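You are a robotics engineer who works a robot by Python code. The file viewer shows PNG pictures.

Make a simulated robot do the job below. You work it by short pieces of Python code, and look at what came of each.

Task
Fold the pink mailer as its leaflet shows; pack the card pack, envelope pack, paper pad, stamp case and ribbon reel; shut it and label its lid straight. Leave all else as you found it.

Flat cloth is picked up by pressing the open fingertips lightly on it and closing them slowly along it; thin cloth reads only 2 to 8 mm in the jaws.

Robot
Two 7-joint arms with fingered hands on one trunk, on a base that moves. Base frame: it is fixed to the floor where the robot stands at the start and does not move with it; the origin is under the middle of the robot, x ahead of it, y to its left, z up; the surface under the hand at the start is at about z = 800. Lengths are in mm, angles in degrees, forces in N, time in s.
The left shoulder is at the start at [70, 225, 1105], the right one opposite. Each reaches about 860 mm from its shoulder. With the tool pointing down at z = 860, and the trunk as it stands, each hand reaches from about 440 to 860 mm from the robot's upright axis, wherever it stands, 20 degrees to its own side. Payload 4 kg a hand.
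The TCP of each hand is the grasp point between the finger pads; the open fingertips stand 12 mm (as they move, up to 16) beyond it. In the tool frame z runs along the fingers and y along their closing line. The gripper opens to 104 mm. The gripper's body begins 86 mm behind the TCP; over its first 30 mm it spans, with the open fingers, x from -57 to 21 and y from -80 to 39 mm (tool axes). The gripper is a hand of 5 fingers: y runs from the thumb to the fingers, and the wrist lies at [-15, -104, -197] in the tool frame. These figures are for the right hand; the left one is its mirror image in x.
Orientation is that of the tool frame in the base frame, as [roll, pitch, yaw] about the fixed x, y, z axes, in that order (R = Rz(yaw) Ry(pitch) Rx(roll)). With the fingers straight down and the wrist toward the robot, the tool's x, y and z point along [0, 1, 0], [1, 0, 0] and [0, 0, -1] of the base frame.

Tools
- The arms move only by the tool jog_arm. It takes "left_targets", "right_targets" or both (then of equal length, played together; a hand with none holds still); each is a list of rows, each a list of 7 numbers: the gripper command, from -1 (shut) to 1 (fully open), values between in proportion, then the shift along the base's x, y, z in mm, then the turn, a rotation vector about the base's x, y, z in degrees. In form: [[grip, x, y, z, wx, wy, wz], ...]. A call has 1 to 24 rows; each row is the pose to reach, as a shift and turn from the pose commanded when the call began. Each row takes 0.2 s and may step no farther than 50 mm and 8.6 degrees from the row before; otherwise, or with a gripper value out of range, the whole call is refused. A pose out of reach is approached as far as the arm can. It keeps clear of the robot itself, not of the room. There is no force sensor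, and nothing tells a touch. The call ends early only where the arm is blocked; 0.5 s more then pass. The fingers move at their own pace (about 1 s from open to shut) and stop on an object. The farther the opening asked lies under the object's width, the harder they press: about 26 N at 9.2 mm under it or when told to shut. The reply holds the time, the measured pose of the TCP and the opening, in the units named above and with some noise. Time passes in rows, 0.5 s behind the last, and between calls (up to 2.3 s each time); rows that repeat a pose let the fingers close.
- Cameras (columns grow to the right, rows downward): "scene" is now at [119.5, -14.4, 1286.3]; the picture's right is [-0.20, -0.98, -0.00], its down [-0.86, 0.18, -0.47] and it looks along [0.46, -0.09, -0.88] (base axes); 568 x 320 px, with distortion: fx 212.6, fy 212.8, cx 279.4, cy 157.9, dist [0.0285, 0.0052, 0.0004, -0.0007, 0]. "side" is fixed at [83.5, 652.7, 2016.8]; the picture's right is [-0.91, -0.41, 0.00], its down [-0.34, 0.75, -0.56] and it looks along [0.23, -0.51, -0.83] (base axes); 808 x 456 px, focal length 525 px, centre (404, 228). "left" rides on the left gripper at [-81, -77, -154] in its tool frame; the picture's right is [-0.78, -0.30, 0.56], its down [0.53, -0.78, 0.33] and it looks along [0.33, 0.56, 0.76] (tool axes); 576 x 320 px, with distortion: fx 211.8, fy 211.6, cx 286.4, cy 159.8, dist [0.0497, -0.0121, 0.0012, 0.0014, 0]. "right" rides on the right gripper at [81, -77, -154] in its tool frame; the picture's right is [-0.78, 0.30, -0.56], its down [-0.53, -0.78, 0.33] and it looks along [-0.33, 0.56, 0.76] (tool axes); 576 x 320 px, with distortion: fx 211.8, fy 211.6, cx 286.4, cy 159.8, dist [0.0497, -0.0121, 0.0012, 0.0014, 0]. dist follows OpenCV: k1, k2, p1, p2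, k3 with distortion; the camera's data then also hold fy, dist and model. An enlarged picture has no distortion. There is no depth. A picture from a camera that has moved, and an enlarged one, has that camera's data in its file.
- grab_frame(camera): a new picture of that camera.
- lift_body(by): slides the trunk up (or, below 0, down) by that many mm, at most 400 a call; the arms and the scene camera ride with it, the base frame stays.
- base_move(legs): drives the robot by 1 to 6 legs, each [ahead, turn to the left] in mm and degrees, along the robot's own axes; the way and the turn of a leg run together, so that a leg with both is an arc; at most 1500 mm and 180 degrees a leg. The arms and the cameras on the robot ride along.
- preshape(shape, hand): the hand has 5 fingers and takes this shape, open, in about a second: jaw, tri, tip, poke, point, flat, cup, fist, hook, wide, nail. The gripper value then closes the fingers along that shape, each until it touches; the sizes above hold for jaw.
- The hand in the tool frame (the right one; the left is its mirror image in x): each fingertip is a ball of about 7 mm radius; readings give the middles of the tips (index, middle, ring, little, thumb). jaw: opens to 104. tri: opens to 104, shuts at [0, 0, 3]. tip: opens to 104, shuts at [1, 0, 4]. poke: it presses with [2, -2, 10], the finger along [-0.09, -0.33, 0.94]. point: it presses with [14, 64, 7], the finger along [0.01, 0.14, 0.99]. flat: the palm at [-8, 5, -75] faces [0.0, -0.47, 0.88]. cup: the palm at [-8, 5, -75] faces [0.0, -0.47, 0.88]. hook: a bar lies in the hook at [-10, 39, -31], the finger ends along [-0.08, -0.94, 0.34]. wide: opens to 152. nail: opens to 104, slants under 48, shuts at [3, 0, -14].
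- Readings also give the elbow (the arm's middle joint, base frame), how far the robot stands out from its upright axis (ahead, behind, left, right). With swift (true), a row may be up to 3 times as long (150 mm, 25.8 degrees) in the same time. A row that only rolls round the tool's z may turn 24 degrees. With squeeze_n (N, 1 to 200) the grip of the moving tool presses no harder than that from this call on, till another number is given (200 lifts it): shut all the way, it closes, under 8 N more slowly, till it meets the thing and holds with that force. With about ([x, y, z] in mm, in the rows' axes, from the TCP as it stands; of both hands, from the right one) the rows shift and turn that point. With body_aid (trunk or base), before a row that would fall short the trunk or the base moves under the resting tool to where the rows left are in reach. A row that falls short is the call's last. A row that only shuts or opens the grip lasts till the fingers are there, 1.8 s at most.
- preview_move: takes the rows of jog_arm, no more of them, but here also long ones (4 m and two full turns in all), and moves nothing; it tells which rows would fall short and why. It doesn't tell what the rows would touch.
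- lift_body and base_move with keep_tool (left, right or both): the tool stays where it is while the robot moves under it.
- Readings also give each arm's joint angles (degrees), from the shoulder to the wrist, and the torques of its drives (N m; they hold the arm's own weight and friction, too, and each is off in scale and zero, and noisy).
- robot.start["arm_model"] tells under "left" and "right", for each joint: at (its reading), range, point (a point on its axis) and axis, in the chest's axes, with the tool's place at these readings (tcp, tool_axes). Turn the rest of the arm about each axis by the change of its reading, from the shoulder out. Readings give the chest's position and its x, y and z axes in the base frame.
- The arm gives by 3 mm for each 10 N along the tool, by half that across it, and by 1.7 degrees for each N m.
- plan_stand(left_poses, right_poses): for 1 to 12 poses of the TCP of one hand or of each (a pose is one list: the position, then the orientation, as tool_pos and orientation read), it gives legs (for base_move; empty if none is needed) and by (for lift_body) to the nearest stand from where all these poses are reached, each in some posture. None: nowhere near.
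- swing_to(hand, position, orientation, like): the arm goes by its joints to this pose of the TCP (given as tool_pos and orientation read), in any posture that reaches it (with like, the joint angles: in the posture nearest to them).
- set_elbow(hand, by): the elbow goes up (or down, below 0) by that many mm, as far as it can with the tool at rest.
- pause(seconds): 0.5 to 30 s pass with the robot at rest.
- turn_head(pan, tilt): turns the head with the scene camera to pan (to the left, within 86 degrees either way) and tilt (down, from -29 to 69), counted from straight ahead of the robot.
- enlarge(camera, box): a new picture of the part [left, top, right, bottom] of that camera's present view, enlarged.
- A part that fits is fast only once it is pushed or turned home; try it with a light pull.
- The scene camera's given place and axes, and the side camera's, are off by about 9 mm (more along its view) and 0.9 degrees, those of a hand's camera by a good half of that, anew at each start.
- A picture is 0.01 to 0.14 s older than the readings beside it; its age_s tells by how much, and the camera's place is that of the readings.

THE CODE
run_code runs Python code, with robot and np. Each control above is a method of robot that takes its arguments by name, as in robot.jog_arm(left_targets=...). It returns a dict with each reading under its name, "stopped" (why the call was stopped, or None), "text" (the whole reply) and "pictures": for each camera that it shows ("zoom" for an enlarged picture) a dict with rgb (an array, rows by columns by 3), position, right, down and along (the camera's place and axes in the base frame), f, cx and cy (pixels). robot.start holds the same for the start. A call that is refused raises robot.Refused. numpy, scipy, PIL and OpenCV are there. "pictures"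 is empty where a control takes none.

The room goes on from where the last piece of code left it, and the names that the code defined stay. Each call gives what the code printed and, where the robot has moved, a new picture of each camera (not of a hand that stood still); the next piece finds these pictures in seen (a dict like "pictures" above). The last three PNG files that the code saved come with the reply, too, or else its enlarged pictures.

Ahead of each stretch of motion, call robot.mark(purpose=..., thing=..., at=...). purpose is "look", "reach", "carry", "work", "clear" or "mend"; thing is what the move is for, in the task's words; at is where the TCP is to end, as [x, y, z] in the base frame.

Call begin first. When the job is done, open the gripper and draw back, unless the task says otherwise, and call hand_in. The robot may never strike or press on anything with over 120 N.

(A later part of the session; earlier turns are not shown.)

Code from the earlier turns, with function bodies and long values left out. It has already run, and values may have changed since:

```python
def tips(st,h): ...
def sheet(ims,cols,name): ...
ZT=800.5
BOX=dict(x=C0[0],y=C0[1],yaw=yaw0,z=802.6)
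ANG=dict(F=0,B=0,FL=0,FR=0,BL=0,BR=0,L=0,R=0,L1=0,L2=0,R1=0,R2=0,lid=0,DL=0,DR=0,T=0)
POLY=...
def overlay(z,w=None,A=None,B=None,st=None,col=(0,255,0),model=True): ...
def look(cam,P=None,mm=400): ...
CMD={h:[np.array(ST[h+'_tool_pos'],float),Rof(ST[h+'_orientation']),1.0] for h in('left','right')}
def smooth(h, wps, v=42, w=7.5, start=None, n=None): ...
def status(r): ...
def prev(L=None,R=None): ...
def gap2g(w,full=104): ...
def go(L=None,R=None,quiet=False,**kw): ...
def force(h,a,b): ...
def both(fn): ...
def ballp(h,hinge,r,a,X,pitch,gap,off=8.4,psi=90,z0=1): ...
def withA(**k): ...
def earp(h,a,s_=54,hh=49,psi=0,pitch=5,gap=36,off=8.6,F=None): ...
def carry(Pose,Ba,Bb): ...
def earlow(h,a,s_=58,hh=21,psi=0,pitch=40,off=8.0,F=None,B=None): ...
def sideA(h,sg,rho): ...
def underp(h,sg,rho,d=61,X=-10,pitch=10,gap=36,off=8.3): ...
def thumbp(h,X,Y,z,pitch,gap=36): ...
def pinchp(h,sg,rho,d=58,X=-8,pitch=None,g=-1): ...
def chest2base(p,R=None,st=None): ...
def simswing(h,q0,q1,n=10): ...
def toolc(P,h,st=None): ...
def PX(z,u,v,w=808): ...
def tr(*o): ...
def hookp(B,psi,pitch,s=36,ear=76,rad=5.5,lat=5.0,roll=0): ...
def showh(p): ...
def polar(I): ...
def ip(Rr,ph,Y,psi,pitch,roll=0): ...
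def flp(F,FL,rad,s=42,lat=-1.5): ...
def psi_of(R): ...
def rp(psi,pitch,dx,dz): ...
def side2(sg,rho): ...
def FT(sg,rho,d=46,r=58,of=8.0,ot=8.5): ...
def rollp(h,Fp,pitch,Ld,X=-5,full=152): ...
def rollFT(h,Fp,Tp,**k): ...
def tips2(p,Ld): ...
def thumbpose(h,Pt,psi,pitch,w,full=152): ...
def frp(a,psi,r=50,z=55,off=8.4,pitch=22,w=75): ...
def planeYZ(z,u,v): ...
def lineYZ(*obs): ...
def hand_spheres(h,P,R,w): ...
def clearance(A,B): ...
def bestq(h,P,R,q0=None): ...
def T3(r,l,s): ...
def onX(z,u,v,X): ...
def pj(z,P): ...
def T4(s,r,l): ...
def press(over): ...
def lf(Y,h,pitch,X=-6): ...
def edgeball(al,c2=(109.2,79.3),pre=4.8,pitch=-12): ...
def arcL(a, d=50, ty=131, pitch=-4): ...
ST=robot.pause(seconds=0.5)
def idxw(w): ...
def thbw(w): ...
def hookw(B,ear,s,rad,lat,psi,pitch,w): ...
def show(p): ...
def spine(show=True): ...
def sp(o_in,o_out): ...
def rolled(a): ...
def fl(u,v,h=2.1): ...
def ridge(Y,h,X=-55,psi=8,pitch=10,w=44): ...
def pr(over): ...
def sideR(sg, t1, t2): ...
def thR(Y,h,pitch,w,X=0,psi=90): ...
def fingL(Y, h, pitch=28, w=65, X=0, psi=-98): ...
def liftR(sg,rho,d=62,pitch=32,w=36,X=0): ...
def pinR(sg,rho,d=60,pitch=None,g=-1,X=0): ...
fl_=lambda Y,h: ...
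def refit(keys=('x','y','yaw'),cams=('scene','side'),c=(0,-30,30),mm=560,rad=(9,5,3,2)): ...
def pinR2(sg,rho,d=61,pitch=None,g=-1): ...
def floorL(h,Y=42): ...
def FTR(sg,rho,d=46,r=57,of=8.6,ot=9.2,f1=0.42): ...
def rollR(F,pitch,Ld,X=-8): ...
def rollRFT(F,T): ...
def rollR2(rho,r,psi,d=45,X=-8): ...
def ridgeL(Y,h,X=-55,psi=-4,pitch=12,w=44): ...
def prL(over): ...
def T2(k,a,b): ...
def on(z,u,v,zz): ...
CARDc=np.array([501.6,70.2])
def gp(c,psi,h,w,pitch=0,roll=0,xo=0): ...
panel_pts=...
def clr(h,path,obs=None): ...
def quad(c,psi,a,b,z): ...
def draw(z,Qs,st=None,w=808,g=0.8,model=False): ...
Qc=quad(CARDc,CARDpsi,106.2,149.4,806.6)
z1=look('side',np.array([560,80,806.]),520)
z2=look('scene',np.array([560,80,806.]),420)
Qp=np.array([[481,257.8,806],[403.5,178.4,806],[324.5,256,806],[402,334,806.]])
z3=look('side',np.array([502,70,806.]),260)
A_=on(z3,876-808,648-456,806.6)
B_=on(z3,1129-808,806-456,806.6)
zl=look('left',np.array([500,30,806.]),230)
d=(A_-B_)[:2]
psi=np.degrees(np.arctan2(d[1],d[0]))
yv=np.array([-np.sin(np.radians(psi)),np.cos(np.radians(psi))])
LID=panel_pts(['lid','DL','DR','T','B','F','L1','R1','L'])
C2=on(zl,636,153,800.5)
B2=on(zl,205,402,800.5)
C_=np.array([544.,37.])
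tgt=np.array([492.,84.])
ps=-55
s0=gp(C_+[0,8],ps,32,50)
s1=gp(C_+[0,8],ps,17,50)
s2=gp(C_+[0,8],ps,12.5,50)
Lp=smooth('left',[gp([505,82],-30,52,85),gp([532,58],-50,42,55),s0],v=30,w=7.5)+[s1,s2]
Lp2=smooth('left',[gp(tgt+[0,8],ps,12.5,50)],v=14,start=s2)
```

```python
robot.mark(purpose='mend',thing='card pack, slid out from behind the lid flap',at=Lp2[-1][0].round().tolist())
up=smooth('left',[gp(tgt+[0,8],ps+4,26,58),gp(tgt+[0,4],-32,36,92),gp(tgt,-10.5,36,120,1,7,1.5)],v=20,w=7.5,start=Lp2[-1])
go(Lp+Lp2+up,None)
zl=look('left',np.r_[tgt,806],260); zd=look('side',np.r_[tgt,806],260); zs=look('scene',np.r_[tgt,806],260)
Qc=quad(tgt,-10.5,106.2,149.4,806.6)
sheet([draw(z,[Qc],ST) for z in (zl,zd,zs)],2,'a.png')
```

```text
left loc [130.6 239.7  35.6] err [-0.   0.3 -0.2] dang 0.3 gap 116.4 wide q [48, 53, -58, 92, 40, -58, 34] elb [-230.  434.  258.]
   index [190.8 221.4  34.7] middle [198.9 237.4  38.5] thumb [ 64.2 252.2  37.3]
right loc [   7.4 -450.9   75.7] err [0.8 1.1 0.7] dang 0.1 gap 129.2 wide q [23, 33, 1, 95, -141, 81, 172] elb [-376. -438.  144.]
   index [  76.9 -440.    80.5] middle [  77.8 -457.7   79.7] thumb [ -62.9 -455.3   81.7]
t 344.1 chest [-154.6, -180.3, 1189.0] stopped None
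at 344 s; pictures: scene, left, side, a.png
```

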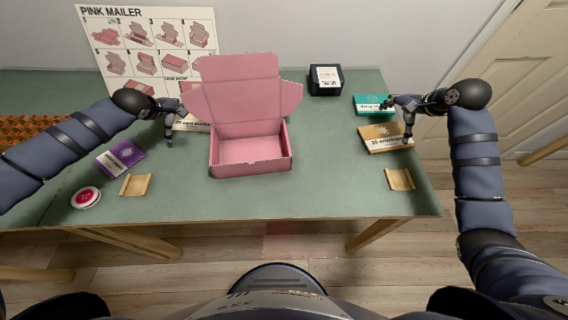

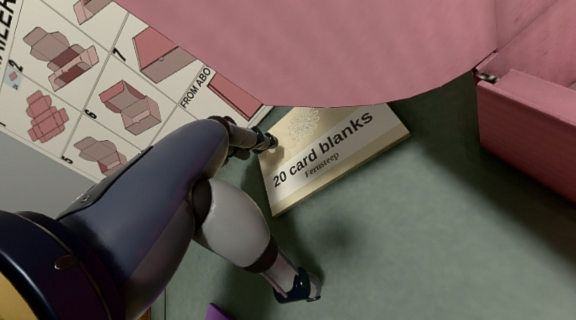

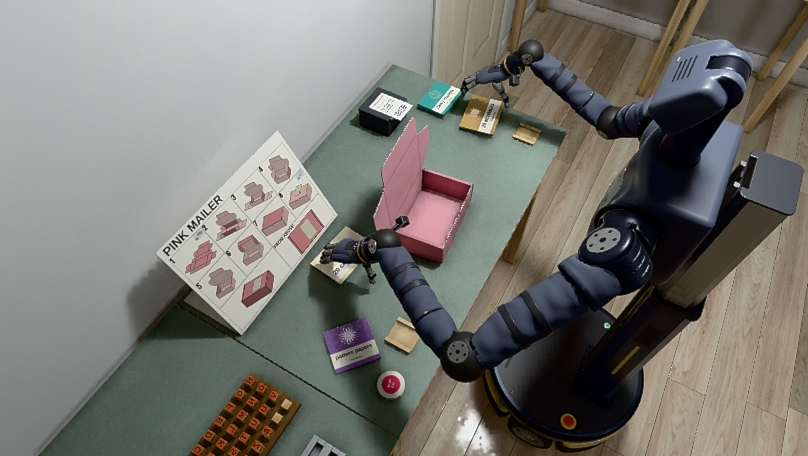

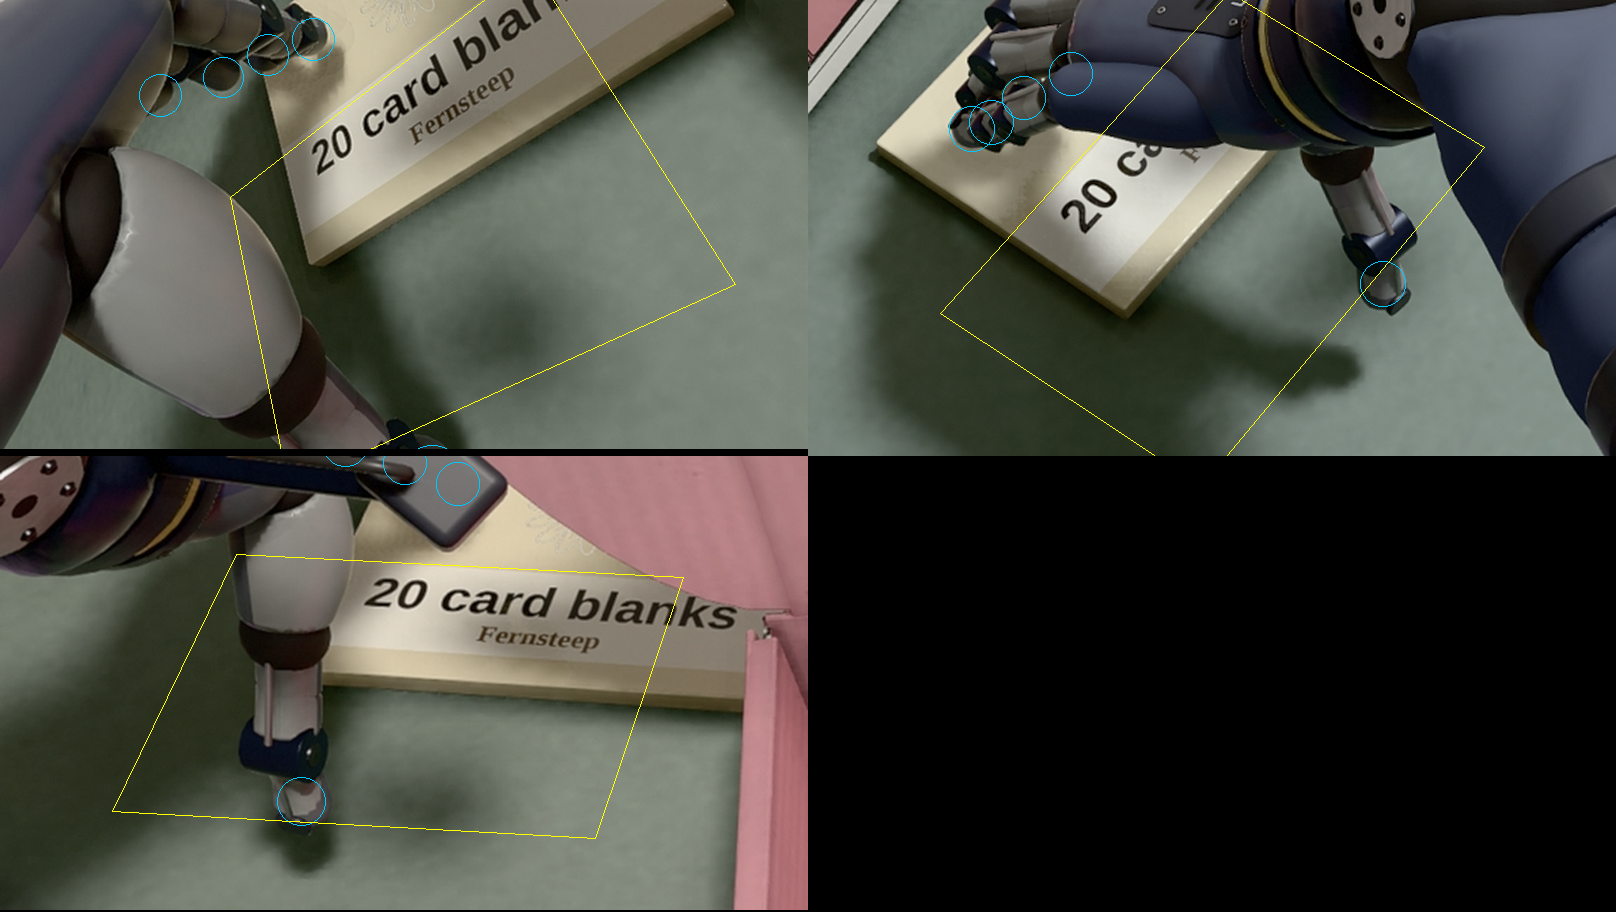

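```python
u=np.array([np.cos(np.radians(-10.5)),np.sin(np.radians(-10.5))]); v=np.array([-u[1],u[0]])
for off in (10,20,30):
  for ps in (-10.5,-18):
    print(off,ps,[ (ro,clr('left',[gp(C_-20*u+off*v,ps,-5,150,0,ro,1.5),gp(C_-20*u+off*v,ps,9,106,1,ro,1.5)])) for ro in (7,0,-6)])
B0=dict(BOX)
for dy in (-60,-75,-90):
    BOX.update(B0); BOX['y']+=dy; BOX['x']-=10; L2_=panel_pts(['lid','DL','DR','T','B','F','L1','R1','L']); print(dy,clr('left',[gp(C_,-10.5,9,120,1,7,1.5),gp(C_,-10.5,50,120,1,7,1.5)],L2_))
BOX.update(B0)
```

```text
10 -10.5 [(7, [-1.1, 2.9]), (0, [-3.5, 0.5]), (-6, [-6.0, -1.8])]
10 -18 [(7, [8.7, 12.6]), (0, [4.5, 8.2]), (-6, [-0.5, 3.6])]
20 -10.5 [(7, [-3.1, 0.9]), (0, [-5.3, -1.3]), (-6, [-8.0, -3.9])]
20 -18 [(7, [7.3, 11.2]), (0, [2.5, 6.3]), (-6, [-1.3, 2.9])]
30 -10.5 [(7, [-4.9, -1.0]), (0, [-7.4, -3.5]), (-6, [-9.5, -5.4])]
30 -18 [(7, [5.3, 9.2]), (0, [0.4, 4.3]), (-6, [1.7, 5.5])]
-60 [-24.2, -17.8]
-75 [-16.2, -12.0]
-90 [-1.3, 0.7]
at 344 s; pictures: none, as the robot has not moved
```

```python
zl=look('left',np.array([520,40,806.]),240); zd=look('side',np.array([550,60,806.]),240)
Qc=quad(C_,-10.5,106.2,149.4,806.6)
for off in (-5,0,5):
  for ps in (-10.5,-14):
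    out=[]
    for p in (gp(C_-19*u+off*v,ps,-5,152,0,7,1.5),gp(C_-19*u+off*v,ps,9,106,1,7,1.5),gp(C_-19*u+off*v,ps,22,152,0,7,1.5)):
        S=hand_spheres('left',p[0],p[1],(p[2]+1)*76); out.append((float(clearance(S[-6:],LID)[0]),float(clearance(S[:-6],LID)[0])))
    print(off,ps,out)
sheet([draw(z,[Qc],ST,model=True) for z in (zl,zd)],2,'a.png')
```

```text
-5 -10.5 [(0.9, -8.7), (4.8, -9.1), (3.7, -9.3)]
-5 -14 [(2.4, -4.6), (6.4, -4.9), (5.1, -5.4)]
0 -10.5 [(0.1, -4.4), (4.0, -4.1), (2.8, -4.3)]
0 -14 [(2.7, 0.4), (6.7, 0.1), (5.2, -0.4)]
5 -10.5 [(-1.0, 0.1), (3.0, 0.9), (2.0, 0.7)]
5 -14 [(4.0, 4.9), (8.0, 5.1), (6.7, 4.6)]
at 344 s; pictures: a.png
```

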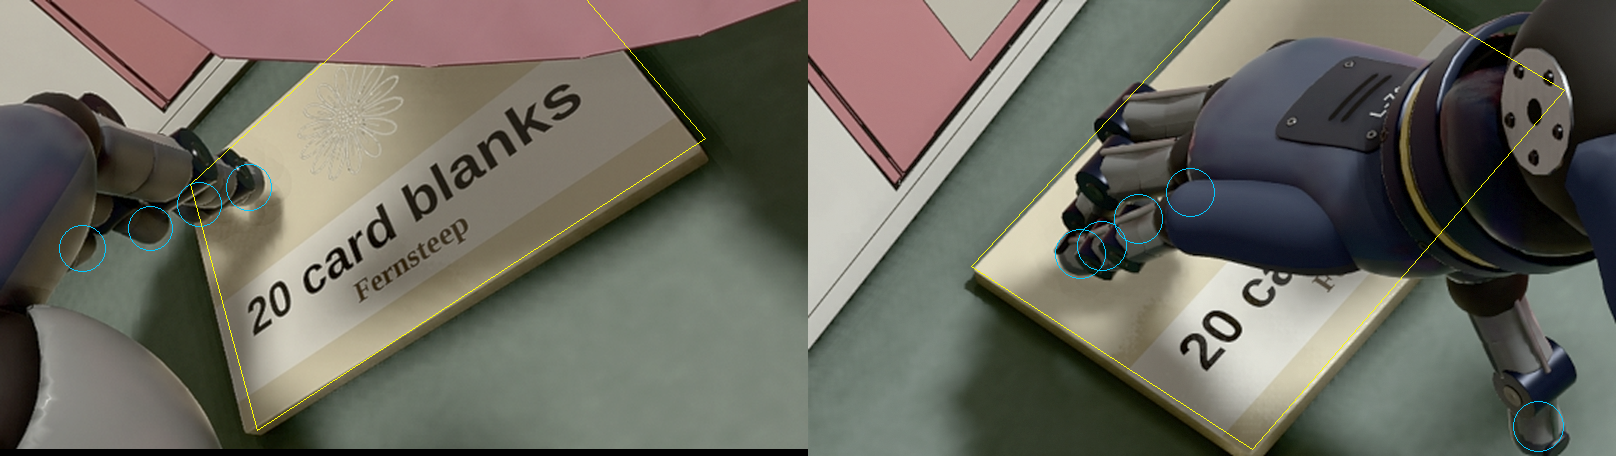

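```python
ztip=lambda w: np.interp(w,[90,104,110,120,129,152],[3.5,2.6,1.4,-1.3,-5,-15])
def cardp(du,off,ps,w,lift=0): return gp(C_+du*u+off*v,ps,7.6+ztip(w)+lift,w,0.5,7,1.5)
h0=cardp(-18,7,-15,152,24)
Lp=smooth('left',[cardp(-34,22,-14,146,27),h0],v=22)+[cardp(-18,7,-15,152,10),cardp(-18,7,-15,152,-1)]
print(clr('left',Lp))
robot.mark(purpose='reach',thing='card pack',at=Lp[-1][0].round().tolist())
ref=dict(ST); go(Lp,None)
print(ST['left_fingertips'],[(p-[0,0,ZT]).round(1).tolist() for p in tips(ST,'left')],force('left',ref,ST)[0].round(1))
zl=look('left',np.array([570,35,806.]),150); zd=look('side',np.array([570,45,806.]),240); zs=look('scene',np.array([460,20,930.]),300)
sheet([draw(z,[Qc],ST,model=True) for z in (zl,zd,zs)],2,'a.png')
```

```text
[27.3, 16.9, 7.7, 6.2, 5.2]
left loc [164.9 201.7  -8.4] err [-0.5 -0.3  0.2] dang 0.2 gap 151.5 wide q [50, 43, -60, 78, 40, -52, 26] elb [-197.  387.  233.]
   index [242.  172.    4.7] middle [247.9 187.8   6. ] thumb [ 83.8 222.8   5.5]
right loc [   6.5 -451.6   76.2] err [-0.1  0.3  1.2] dang 0.1 gap 129.2 wide q [23, 33, 1, 95, -141, 81, 172] elb [-376. -438.  144.]
   index [  76.1 -440.8   81. ] middle [  77.  -458.5   80.2] thumb [ -63.7 -456.1   82.2]
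t 345.5 chest [-154.4, -180.6, 1188.3] stopped None
[[-5.9, 82.4, -13.3], [10.9, 83.7, -12.6], [27.9, 83.1, -16.9], [45.4, 76.1, -36.2], [-0.1, -83.7, -14.6]] [[604.4, 17.1, 4.7], [609.9, 33.0, 6.0], [613.5, 49.0, 12.3], [610.4, 65.3, 33.5], [445.2, 65.1, 5.5]] [-1.9  1.8  3. ]
at 345 s; pictures: scene, left, side, a.png
```

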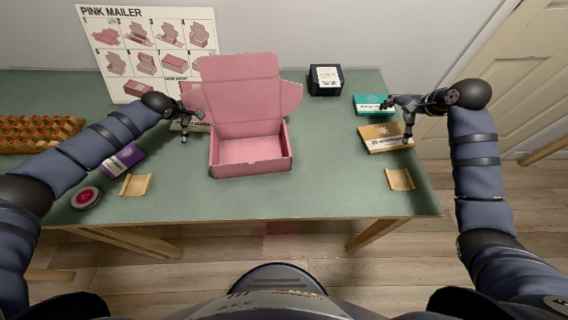

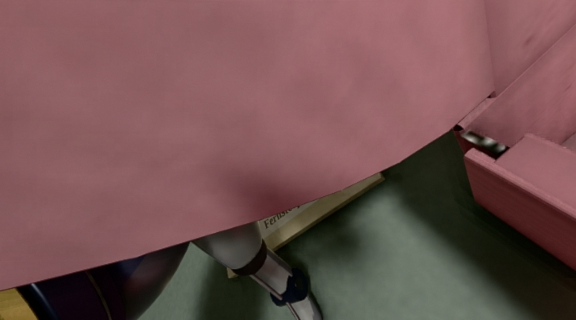

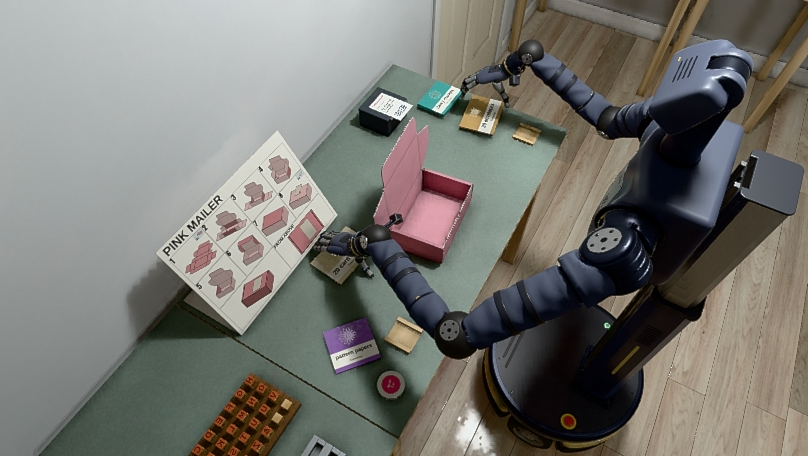

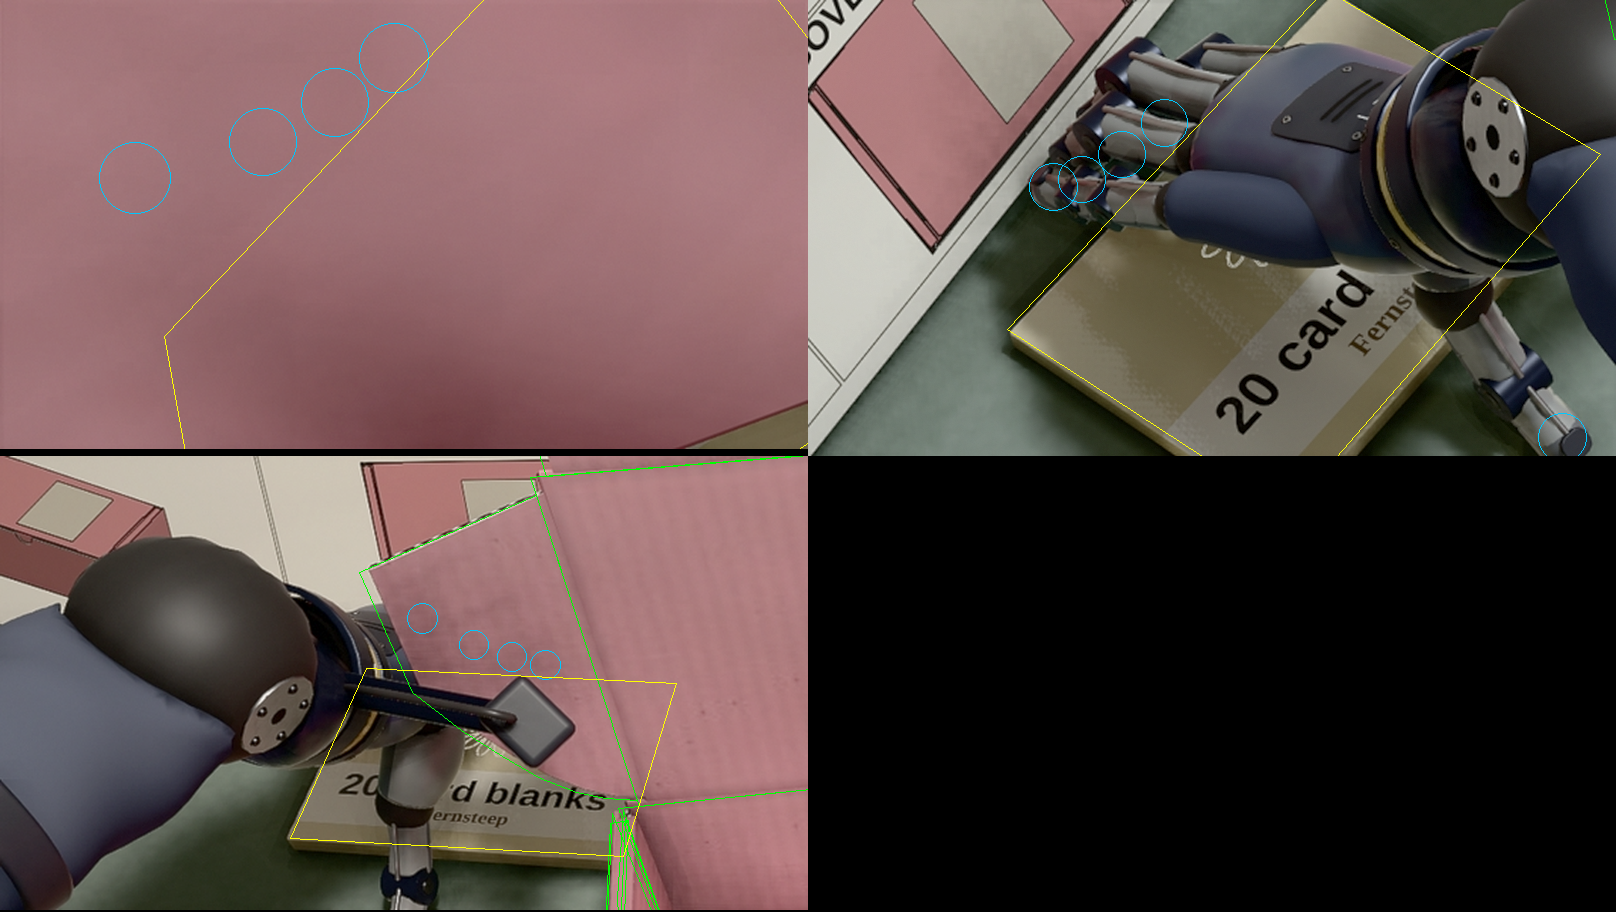

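```python
Lp=[cardp(-26,7,-15,152,-1.2),cardp(-33,7,-14.5,146,-1.2),cardp(-37,6.5,-14,139,-1.2),cardp(-39,6,-13.5,132,-1.2),cardp(-40,6,-13,125,-1.2),cardp(-40,6,-13,118,-1.2),cardp(-40,6,-13,111,-1.2)]
gz=cardp(-40,6,-13,105,-1.2); gz[2]=gap2g(94,152); Lp+=[gz,gz,gz]
robot.mark(purpose='reach',thing='card pack',at=gz[0].round().tolist())
go(Lp,None,squeeze_n=12)
print(ST['left_fingertips'],[(p-[0,0,ZT]).round(1).tolist() for p in tips(ST,'left')],force('left',ref,ST)[0].round(1))
Qc=quad(C_-40*u,-12,106.2,149.4,806.6)
zl=look('left',np.array([480,45,806.]),260); zd=look('side',np.array([520,45,806.]),240); zs=look('scene',np.array([480,40,830.]),260)
sheet([draw(z,[Qc],ST,model=False) for z in (zl,zd,zs)],2,'a.png')
```

```text
left loc [146.  205.   11.3] err [ 2.3 -0.4  2.7] dang 0.7 gap 111.9 wide q [48, 47, -59, 86, 38, -56, 32] elb [-207.  406.  237.]
   index [211.9 181.3  15.3] middle [208.9 202.2  11.6] thumb [ 89.9 219.2   8. ]
right loc [   6.7 -452.1   75.8] err [ 0.1 -0.1  0.8] dang 0.2 gap 129.2 wide q [23, 33, 1, 95, -141, 81, 172] elb [-377. -441.  140.]
   index [  76.3 -441.2   80.6] middle [  77.2 -458.9   79.8] thumb [ -63.5 -456.5   81.8]
t 347.9 chest [-154.0, -180.9, 1188.3] stopped None
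[[-6.6, 69.8, -3.4], [12.3, 61.7, 2.5], [27.5, 55.4, 0.2], [42.3, 52.5, -16.4], [-0.2, -57.9, 2.1]] [[574.1, 25.9, 15.3], [570.6, 46.7, 11.6], [567.8, 62.5, 15.7], [567.4, 75.6, 33.9], [451.4, 61.5, 8.0]] [ 2.7 -0.4  3.8]
at 348 s; pictures: scene, left, side, a.png
```

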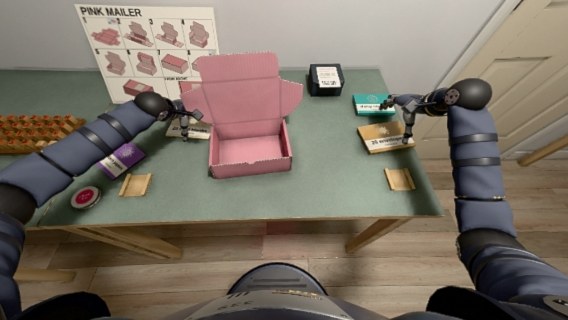

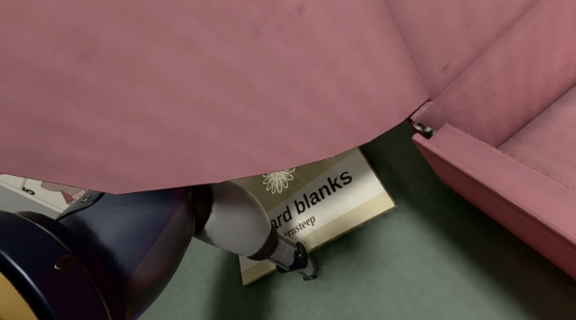

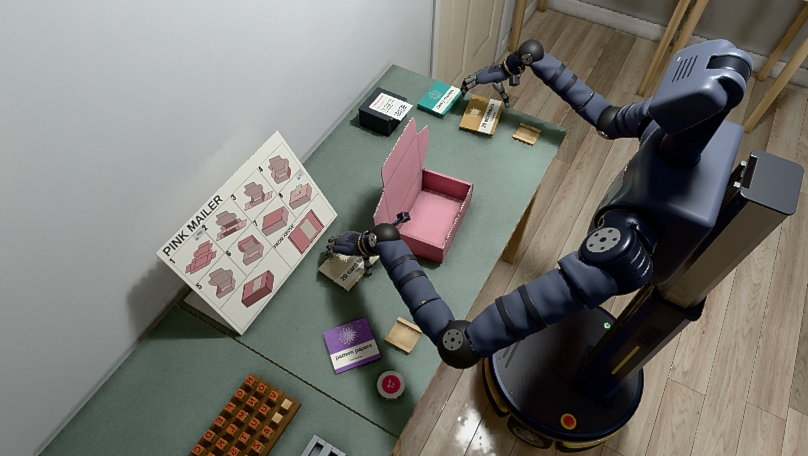

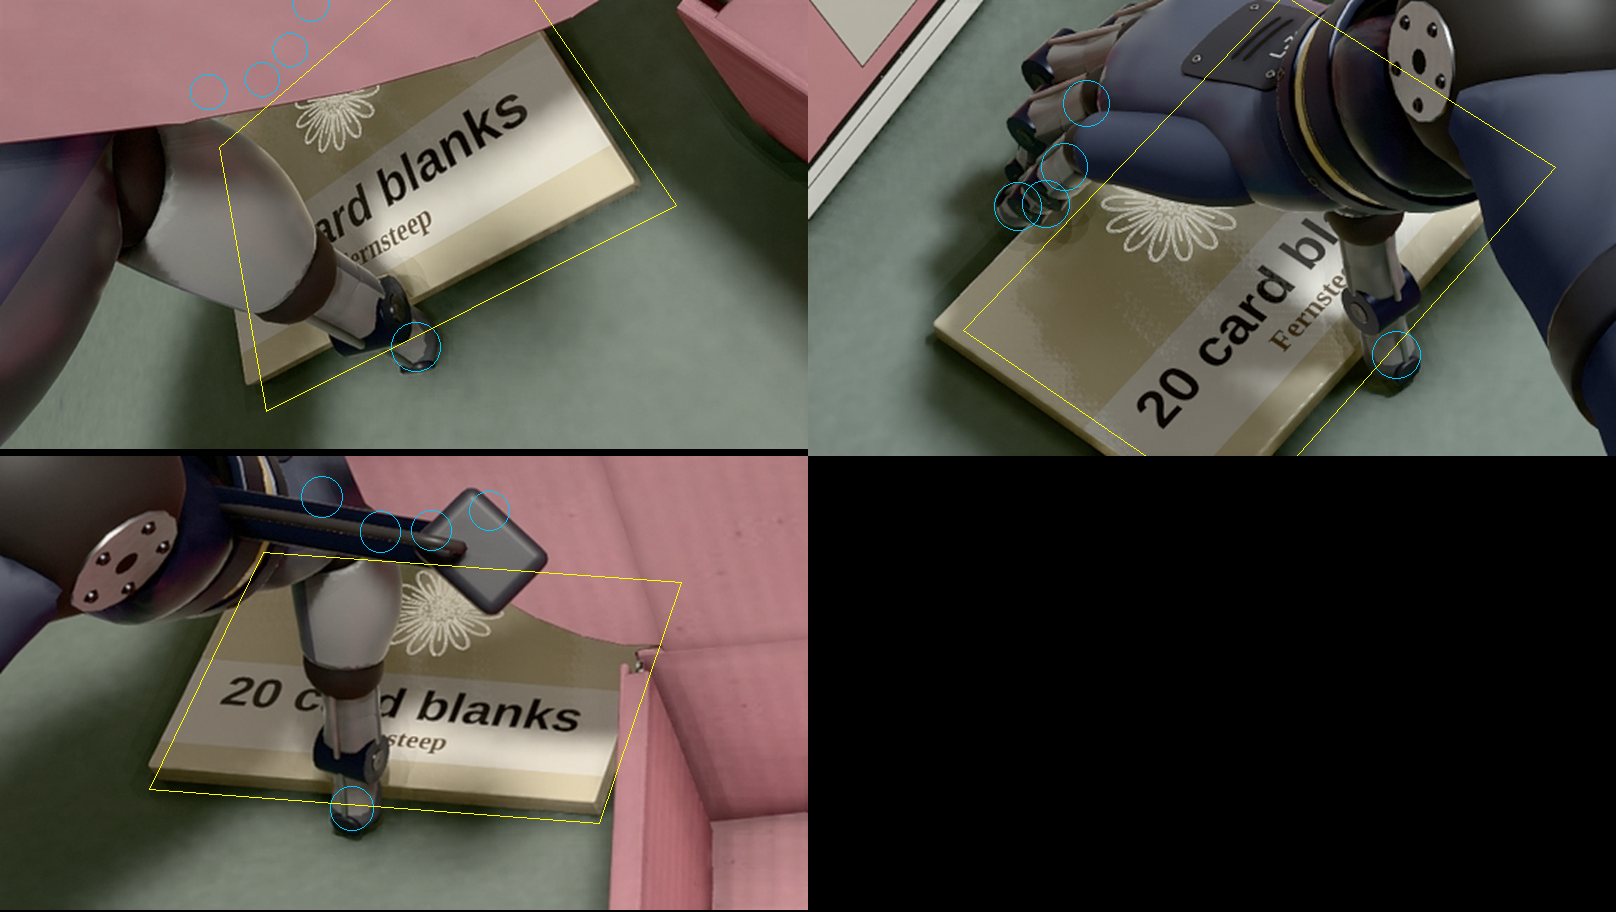

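```python
a=on(zl,637,184,800.5); b=on(zl,249,385,800.5); c=on(zd,934-808,325,806.4); d=on(zs,149,764-456,806.4); e=on(zs,594,802-456,806.4); print(a.round(1),b.round(1),c.round(1),d.round(1),e.round(1))
dd=(b-a)[:2]; ps=np.degrees(np.arctan2(dd[1],dd[0]))-90; dd2=(d-e)[:2]; print(ps,np.degrees(np.arctan2(dd2[1],dd2[0]))-90)
u=np.array([np.cos(np.radians(ps)),np.sin(np.radians(ps))]); v=np.array([-u[1],u[0]])
C_=((a+b)[:2]+(d+e)[:2])/4+53.1*u; print(C_,(c[:2]-53.1*u-74.7*v))
def cardq(w,lift=0,pitch=0): return gp(C_+2*v,ps,8.0+ztip(w)+lift,w,pitch,6,1.5)
Lp=[cardq(126,3),cardq(126,2),cardq(126,-2)]
print(clr('left',Lp+[cardq(106)]))
robot.mark(purpose='mend',thing='card pack, gripped anew',at=cardq(106)[0].round().tolist())
go(Lp,None,squeeze_n=200)
print(ST['left_fingertips'],[(p-[0,0,ZT]).round(1).tolist() for p in tips(ST,'left')],force('left',ref,ST)[0].round(1))
Qc=quad(C_,ps,106.2,149.4,806.6)
zl=look('left',np.array([480,45,806.]),200); zd=look('side',np.array([540,45,806.]),200)
sheet([draw(z,[Qc],ST,model=False) for z in (zl,zd)],2,'a.png')
```

```text
[447.8 -14.  800.5] [482.8 139.7 800.5] [581.2 108.4 806.4] [479.4 130.4 806.4] [446.6 -15.4 806.4]
-12.804250069422082 -12.66558172895381
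[515.92  48.4 ] [512.84  47.29]
[9.9, 9.9, 10.0, 9.9]
left loc [153.3 204.7   2.1] err [-1.  -0.7  0. ] dang 0.3 gap 126.1 wide q [50, 46, -61, 82, 40, -54, 31] elb [-203.  399.  238.]
   index [219.4 181.5   5.2] middle [222.9 198.6   6.7] thumb [ 83.5 220.8   7.1]
right loc [   6.9 -451.8   75.9] err [0.3 0.2 0.9] dang 0.2 gap 129.2 wide q [23, 33, 1, 95, -141, 82, 173] elb [-372. -437.  139.]
   index [  76.5 -440.9   80.7] middle [  77.4 -458.6   79.9] thumb [ -63.3 -456.2   81.9]
t 349.3 chest [-153.8, -180.9, 1187.2] stopped None
[[-6.6, 69.8, -3.4], [10.9, 69.1, -3.1], [28.0, 69.2, -6.6], [42.7, 65.5, -26.6], [-0.3, -71.5, -5.4]] [[581.6, 26.2, 5.2], [584.7, 43.4, 6.7], [588.4, 59.6, 12.0], [587.4, 72.6, 33.4], [445.0, 63.0, 7.1]] [-0.6  0.6  2. ]
at 349 s; pictures: scene, left, side, a.png
```

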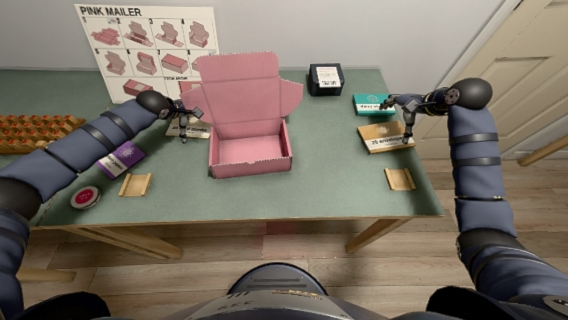

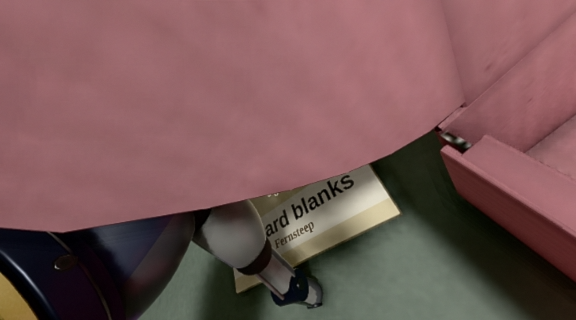

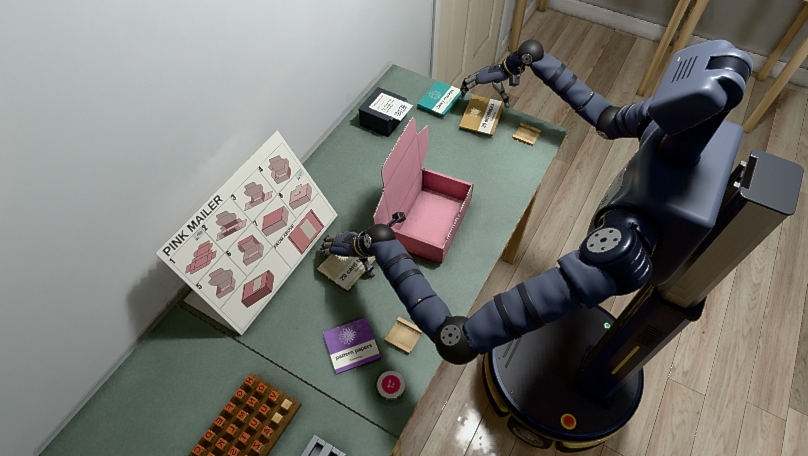

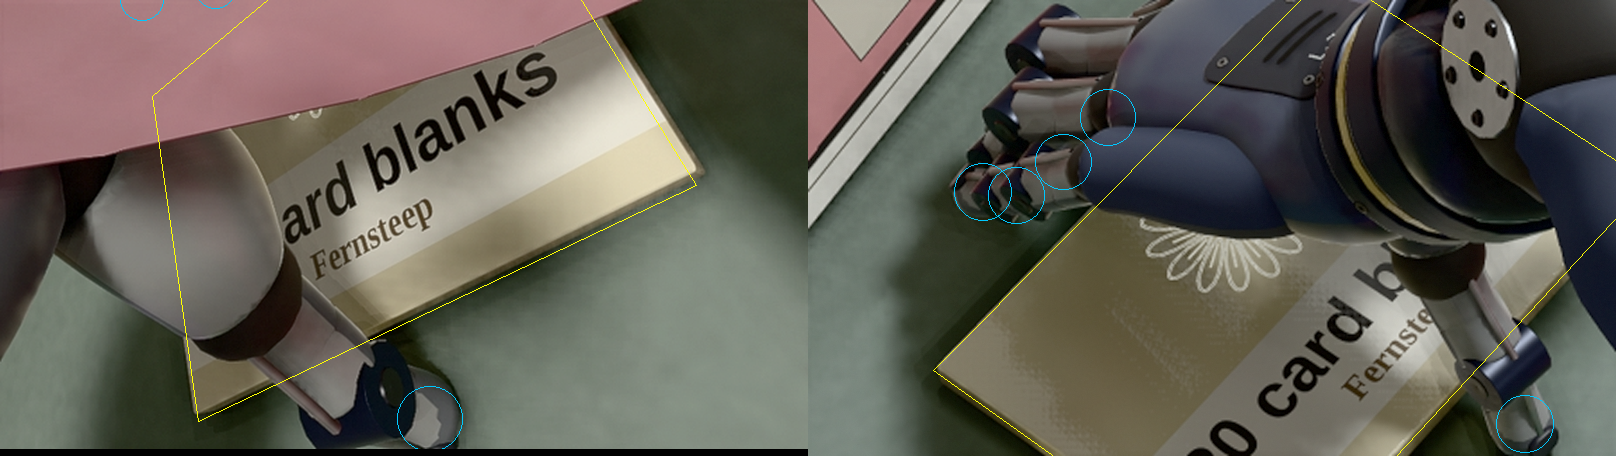

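```python
C_=C_+0.8*u
gz=cardq(105,-3.2); gz[2]=-1
Lp=[cardq(120,-3),cardq(114,-3),cardq(108,-3.2),gz,gz,gz,gz]
go(Lp,None,squeeze_n=12)
print(ST['left_fingertips'],[(p-[0,0,ZT]).round(1).tolist() for p in tips(ST,'left')],force('left',ref,ST)[0].round(1))
robot.mark(purpose='carry',thing='card pack',at=(gz[0]+[0,0,15]).round().tolist())
go([[gz[0]+[0,0,k],gz[1],-1] for k in (4,9,16)],None)
print(ST['left_fingertips'],[(p-[0,0,ZT]).round(1).tolist() for p in tips(ST,'left')],force('left',ref,ST)[0].round(1))
Qc=quad(C_,ps,106.2,149.4,819.6)
zl=look('left',np.array([480,45,816.]),200); zd=look('side',np.array([530,55,816.]),240); zs=look('scene',np.array([480,40,830.]),260)
sheet([draw(z,[Qc],ST,model=False) for z in (zl,zd,zs)],2,'a.png')
```

```text
left loc [155.3 204.9   9.4] err [ 0.2 -0.3  2.4] dang 0.3 gap 110.1 wide q [50, 46, -60, 82, 40, -55, 31] elb [-204.  402.  240.]
   index [211.9 185.5   6.3] middle [216.9 201.2   9.5] thumb [ 99.3 218.1   7.1]
right loc [   6.6 -451.8   76. ] err [0.  0.1 1. ] dang 0.2 gap 129.2 wide q [23, 33, 1, 95, -141, 82, 173] elb [-372. -437.  139.]
   index [  76.2 -441.    80.8] middle [  77.1 -458.7   80. ] thumb [ -63.6 -456.3   82. ]
t 351.6 chest [-154.2, -180.9, 1187.3] stopped None
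[[-5.8, 59.6, 2.8], [10.9, 60.8, 1.4], [26.9, 57.5, 0.3], [43.7, 55.4, -19.1], [-0.6, -57.5, 1.9]] [[574.0, 30.0, 6.3], [578.7, 45.8, 9.5], [579.0, 62.0, 12.2], [580.0, 76.8, 33.3], [460.8, 60.6, 7.1]] [-0.6  0.1  2.4]
left loc [156.5 205.7  22.7] err [ 1.4  0.6 -0.3] dang 0.3 gap 92.0 wide q [51, 46, -60, 84, 41, -57, 30] elb [-202.  399.  244.]
   index [198.8 191.4  16.3] middle [208.6 203.9  20. ] thumb [120.3 214.9  16.7]
right loc [   7.  -451.7   75.9] err [0.4 0.3 0.9] dang 0.1 gap 129.2 wide q [23, 33, 1, 95, -141, 82, 173] elb [-372. -437.  139.]
   index [  76.6 -440.8   80.7] middle [  77.5 -458.5   79.9] thumb [ -63.2 -456.1   81.9]
t 352.7 chest [-153.7, -180.7, 1187.2] stopped None
[[-4.7, 44.5, 6.1], [10.1, 51.1, 4.0], [26.6, 52.0, 0.4], [42.3, 49.5, -16.4], [-0.2, -37.3, 5.9]] [[560.8, 35.7, 16.3], [570.4, 48.4, 20.0], [574.7, 63.9, 25.3], [575.2, 78.0, 43.6], [481.9, 57.8, 16.7]] [-0.2  1.1  0. ]
at 354 s; pictures: scene, left, side, a.png
```

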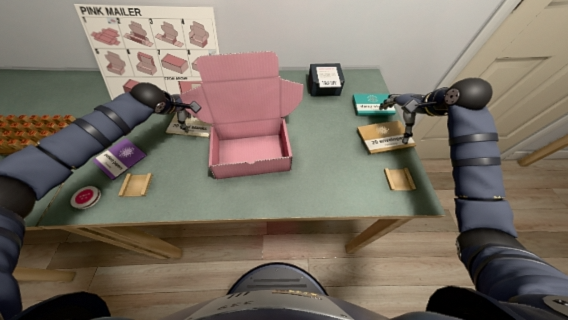

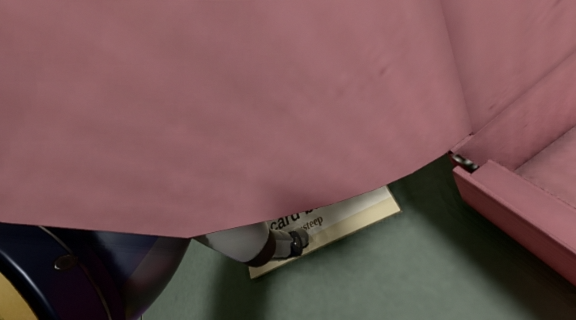

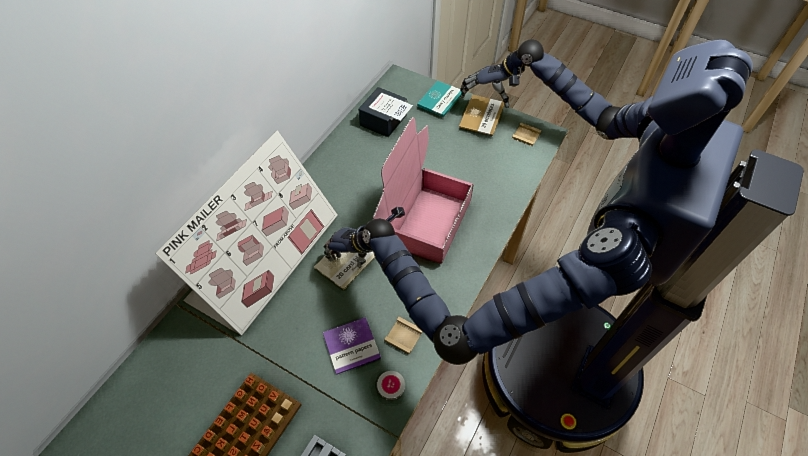

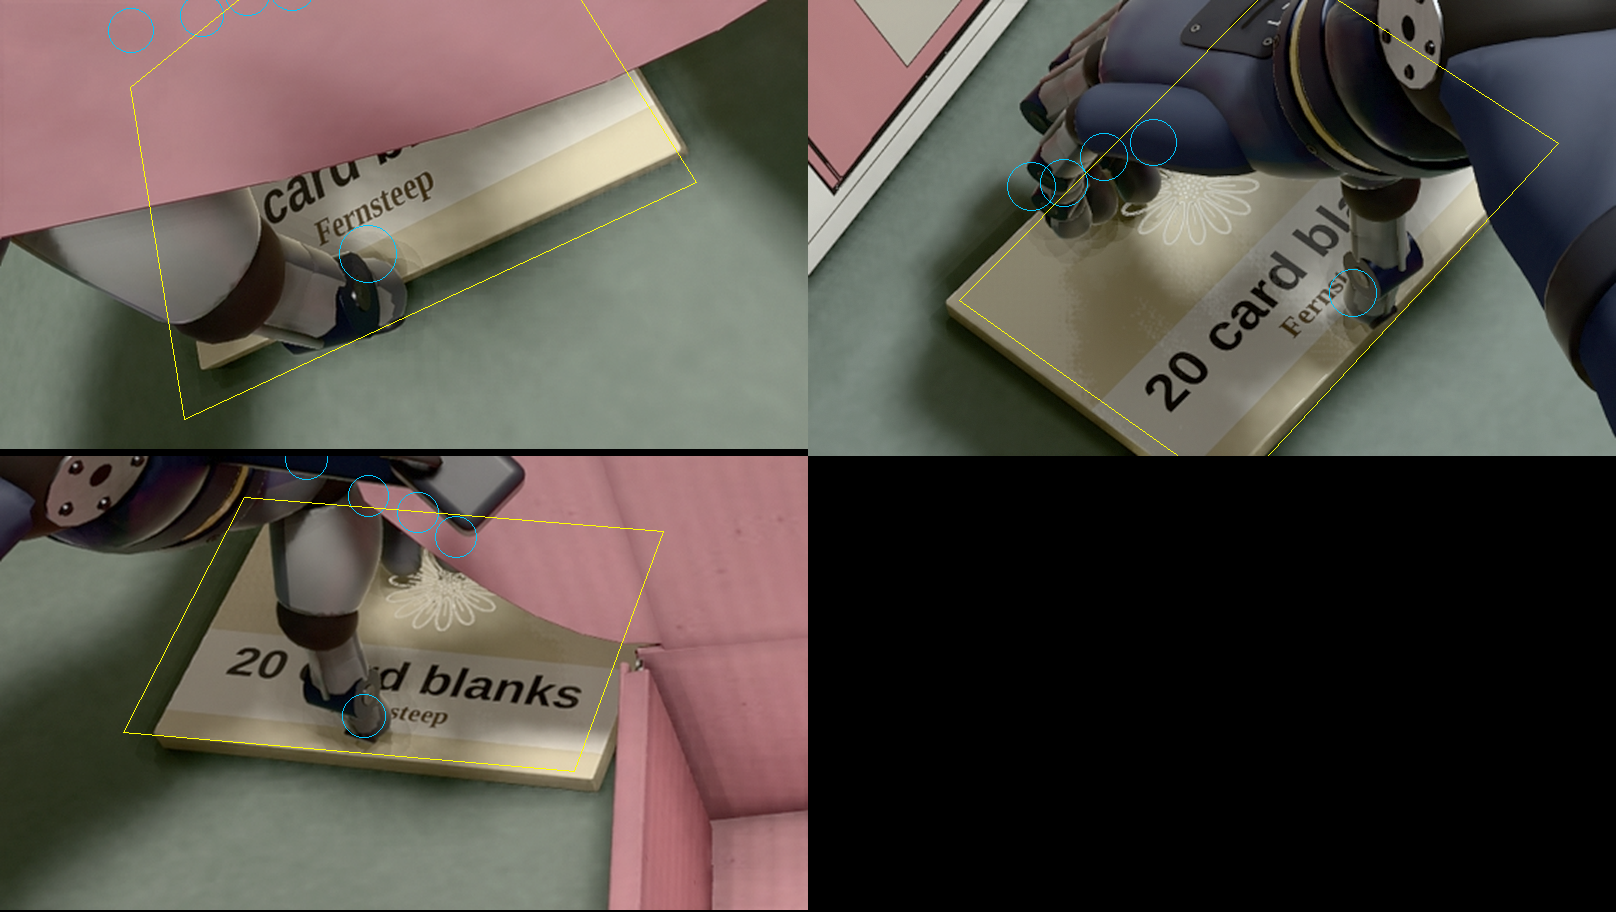

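```python
a=on(zl,688,150,800.5); b=on(zl,203,370,800.5); c=on(zd,947-808,298,806.4); d=on(zs,156,736-456,806.4); e=on(zs,595,777-456,806.4); print(a.round(1),b.round(1),c.round(1),d.round(1),e.round(1))
dd2=(d-e)[:2]; dd=(b-a)[:2]; ps=(np.degrees(np.arctan2(dd2[1],dd2[0]))+np.degrees(np.arctan2(dd[1],dd[0])))/2-90
u=np.array([np.cos(np.radians(ps)),np.sin(np.radians(ps))]); v=np.array([-u[1],u[0]])
C_=(((a+b)[:2]+(d+e)[:2])/4+53.1*u)*0.67+0.33*(c[:2]-53.1*u-74.7*v); print(ps,C_)
def cardq(w,lift=0,pitch=0,roll=-4,du=0): return gp(C_+du*u,ps,7.6+ztip(w)+lift,w,pitch,roll,5)
Lp=[[CMD['left'][0]+[0,0,5],CMD['left'][1],gap2g(60,152)],cardq(110,16,roll=1,du=-3),cardq(124,14,du=-3),cardq(124,6,du=-2),cardq(124,-1)]
print(clr('left',Lp+[cardq(106)]))
```

```text
[457.6 -14.1 800.5] [496.7 139.5 800.5] [594.4 104.2 806.4] [490.5 129.7 806.4] [456.4 -15.2 806.4]
-13.76228309093267 [526.28  46.32]
[9.7, 7.5, 4.2, 2.4, -0.2, 0.3]
at 354 s; pictures: none, as the robot has not moved
```

```python
import inspect
ims=[]
Cq=quad(C_,ps,106.2,149.4,ZT+6)
for cam,P,mm in [('scene',(450,0,820),700),('side',(450,0,820),700),('left',(526,46,806),500),('side',(420,-250,820),1400)]:
    z=look(cam,P,mm); ims.append(draw(z,[Cq],ST,model=False))
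sheet(ims,2,'a.png')
status(ST)
print(C_,ps,u,v)
print(ANG, POLY)
```

```text
left loc [156.5 205.7  22.7] err [ 1.4  0.6 -0.3] dang 0.3 gap 92.0 wide q [51, 46, -60, 84, 41, -57, 30] elb [-202.  399.  244.]
   index [198.8 191.4  16.3] middle [208.6 203.9  20. ] thumb [120.3 214.9  16.7]
right loc [   7.  -451.7   75.9] err [0.4 0.3 0.9] dang 0.1 gap 129.2 wide q [23, 33, 1, 95, -141, 82, 173] elb [-372. -437.  139.]
   index [  76.6 -440.8   80.7] middle [  77.5 -458.5   79.9] thumb [ -63.2 -456.1   81.9]
t 352.7 chest [-153.7, -180.7, 1187.2] stopped None
[526.28  46.32] -13.76228309093267 [ 0.97 -0.24] [0.24 0.97]
{'F': 89, 'B': np.float64(85.95712190570114), 'FL': 89, 'FR': 89, 'BL': 89, 'BR': 89, 'L': 90, 'R': 90, 'L1': 86, 'L2': 94, 'R1': 88, 'R2': 92, 'lid': np.float64(-1.9791605603930724), 'DL': 0, 'DR': 0, 'T': -3} {'base': [(-74.3, 116.2), (74.3, 116.2), (74.3, -116.2), (-74.3, -116.2)], 'F': [(-74.3, 113), (-149, 113.3), (-149, 11), (-143, 9), (-138.5, 0), (-143, -9), (-149, -11), (-149, -113.3), (-74.3, -113)], 'B': [(74.3, 113), (149, 113.3), (149, -113.3), (74.3, -113)], 'lid': [(149, 105), (293.9, 105), (293.9, -105), (149, -105)], 'T': [(293.7, 100), (340, 100), (350, 98), (357, 93), (361, 86), (363, 78), (363, -78), (361, -86), (357, -93), (350, -98), (340, -100), (293.7, -100)], 'BL': [(77, 113), (77, 179), (81, 182.8), (131.2, 182.8), (144, 158.2), (147, 113)], 'FL': [(-77, 113), (-77, 179), (-81, 182.8), (-131.2, 182.8), (-144, 158.2), (-147, 113)], 'DL': [(152, 105), (154.5, 117), (159, 127), (168, 138), (180, 149), (194, 159.5), (213.2, 170.8), (264.2, 170.8), (287.5, 105)], 'L': [(-75.4, 116.2), (-75.4, 191.7), (75.4, 191.7), (75.4, 116.2)], 'L1': [(-71.5, 191.5), (-71.3, 198.5), (71.3, 198.5), (71.5, 191.5)], 'L2': [(-71.3, 198.5), (-68.3, 271.2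), (-54, 271.2), (-52, 274.2), (-26, 274.2), (-24.5, 271.2), (24.5, 271.2), (26, 274.2), (52, 274.2), (54, 271.2), (68.3, 271.2), (71.3, 198.5)], 'BR': [(77, -113), (77, -179), (81, -182.8), (131.2, -182.8), (144, -158.2), (147, -113)], 'FR': [(-77, -113), (-77, -179), (-81, -182.8), (-131.2, -182.8), (-144, -158.2), (-147, -113)], 'DR': [(152, -105), (154.5, -117), (159, -127), (168, -138), (180, -149), (194, -159.5), (213.2, -170.8), (264.2, -170.8), (287.5, -105)], 'R': [(-75.4, -116.2), (-75.4, -191.7), (75.4, -191.7), (75.4, -116.2)], 'R1': [(-71.5, -191.5), (-71.3, -198.5), (71.3, -198.5), (71.5, -191.5)], 'R2': [(-71.3, -198.5), (-68.3, -271.2), (-54, -271.2), (-52, -274.2), (-26, -274.2), (-24.5, -271.2), (24.5, -271.2), (26, -274.2), (52, -274.2), (54, -271.2), (68.3, -271.2), (71.3, -198.5)]}
at 356 s; pictures: a.png
```

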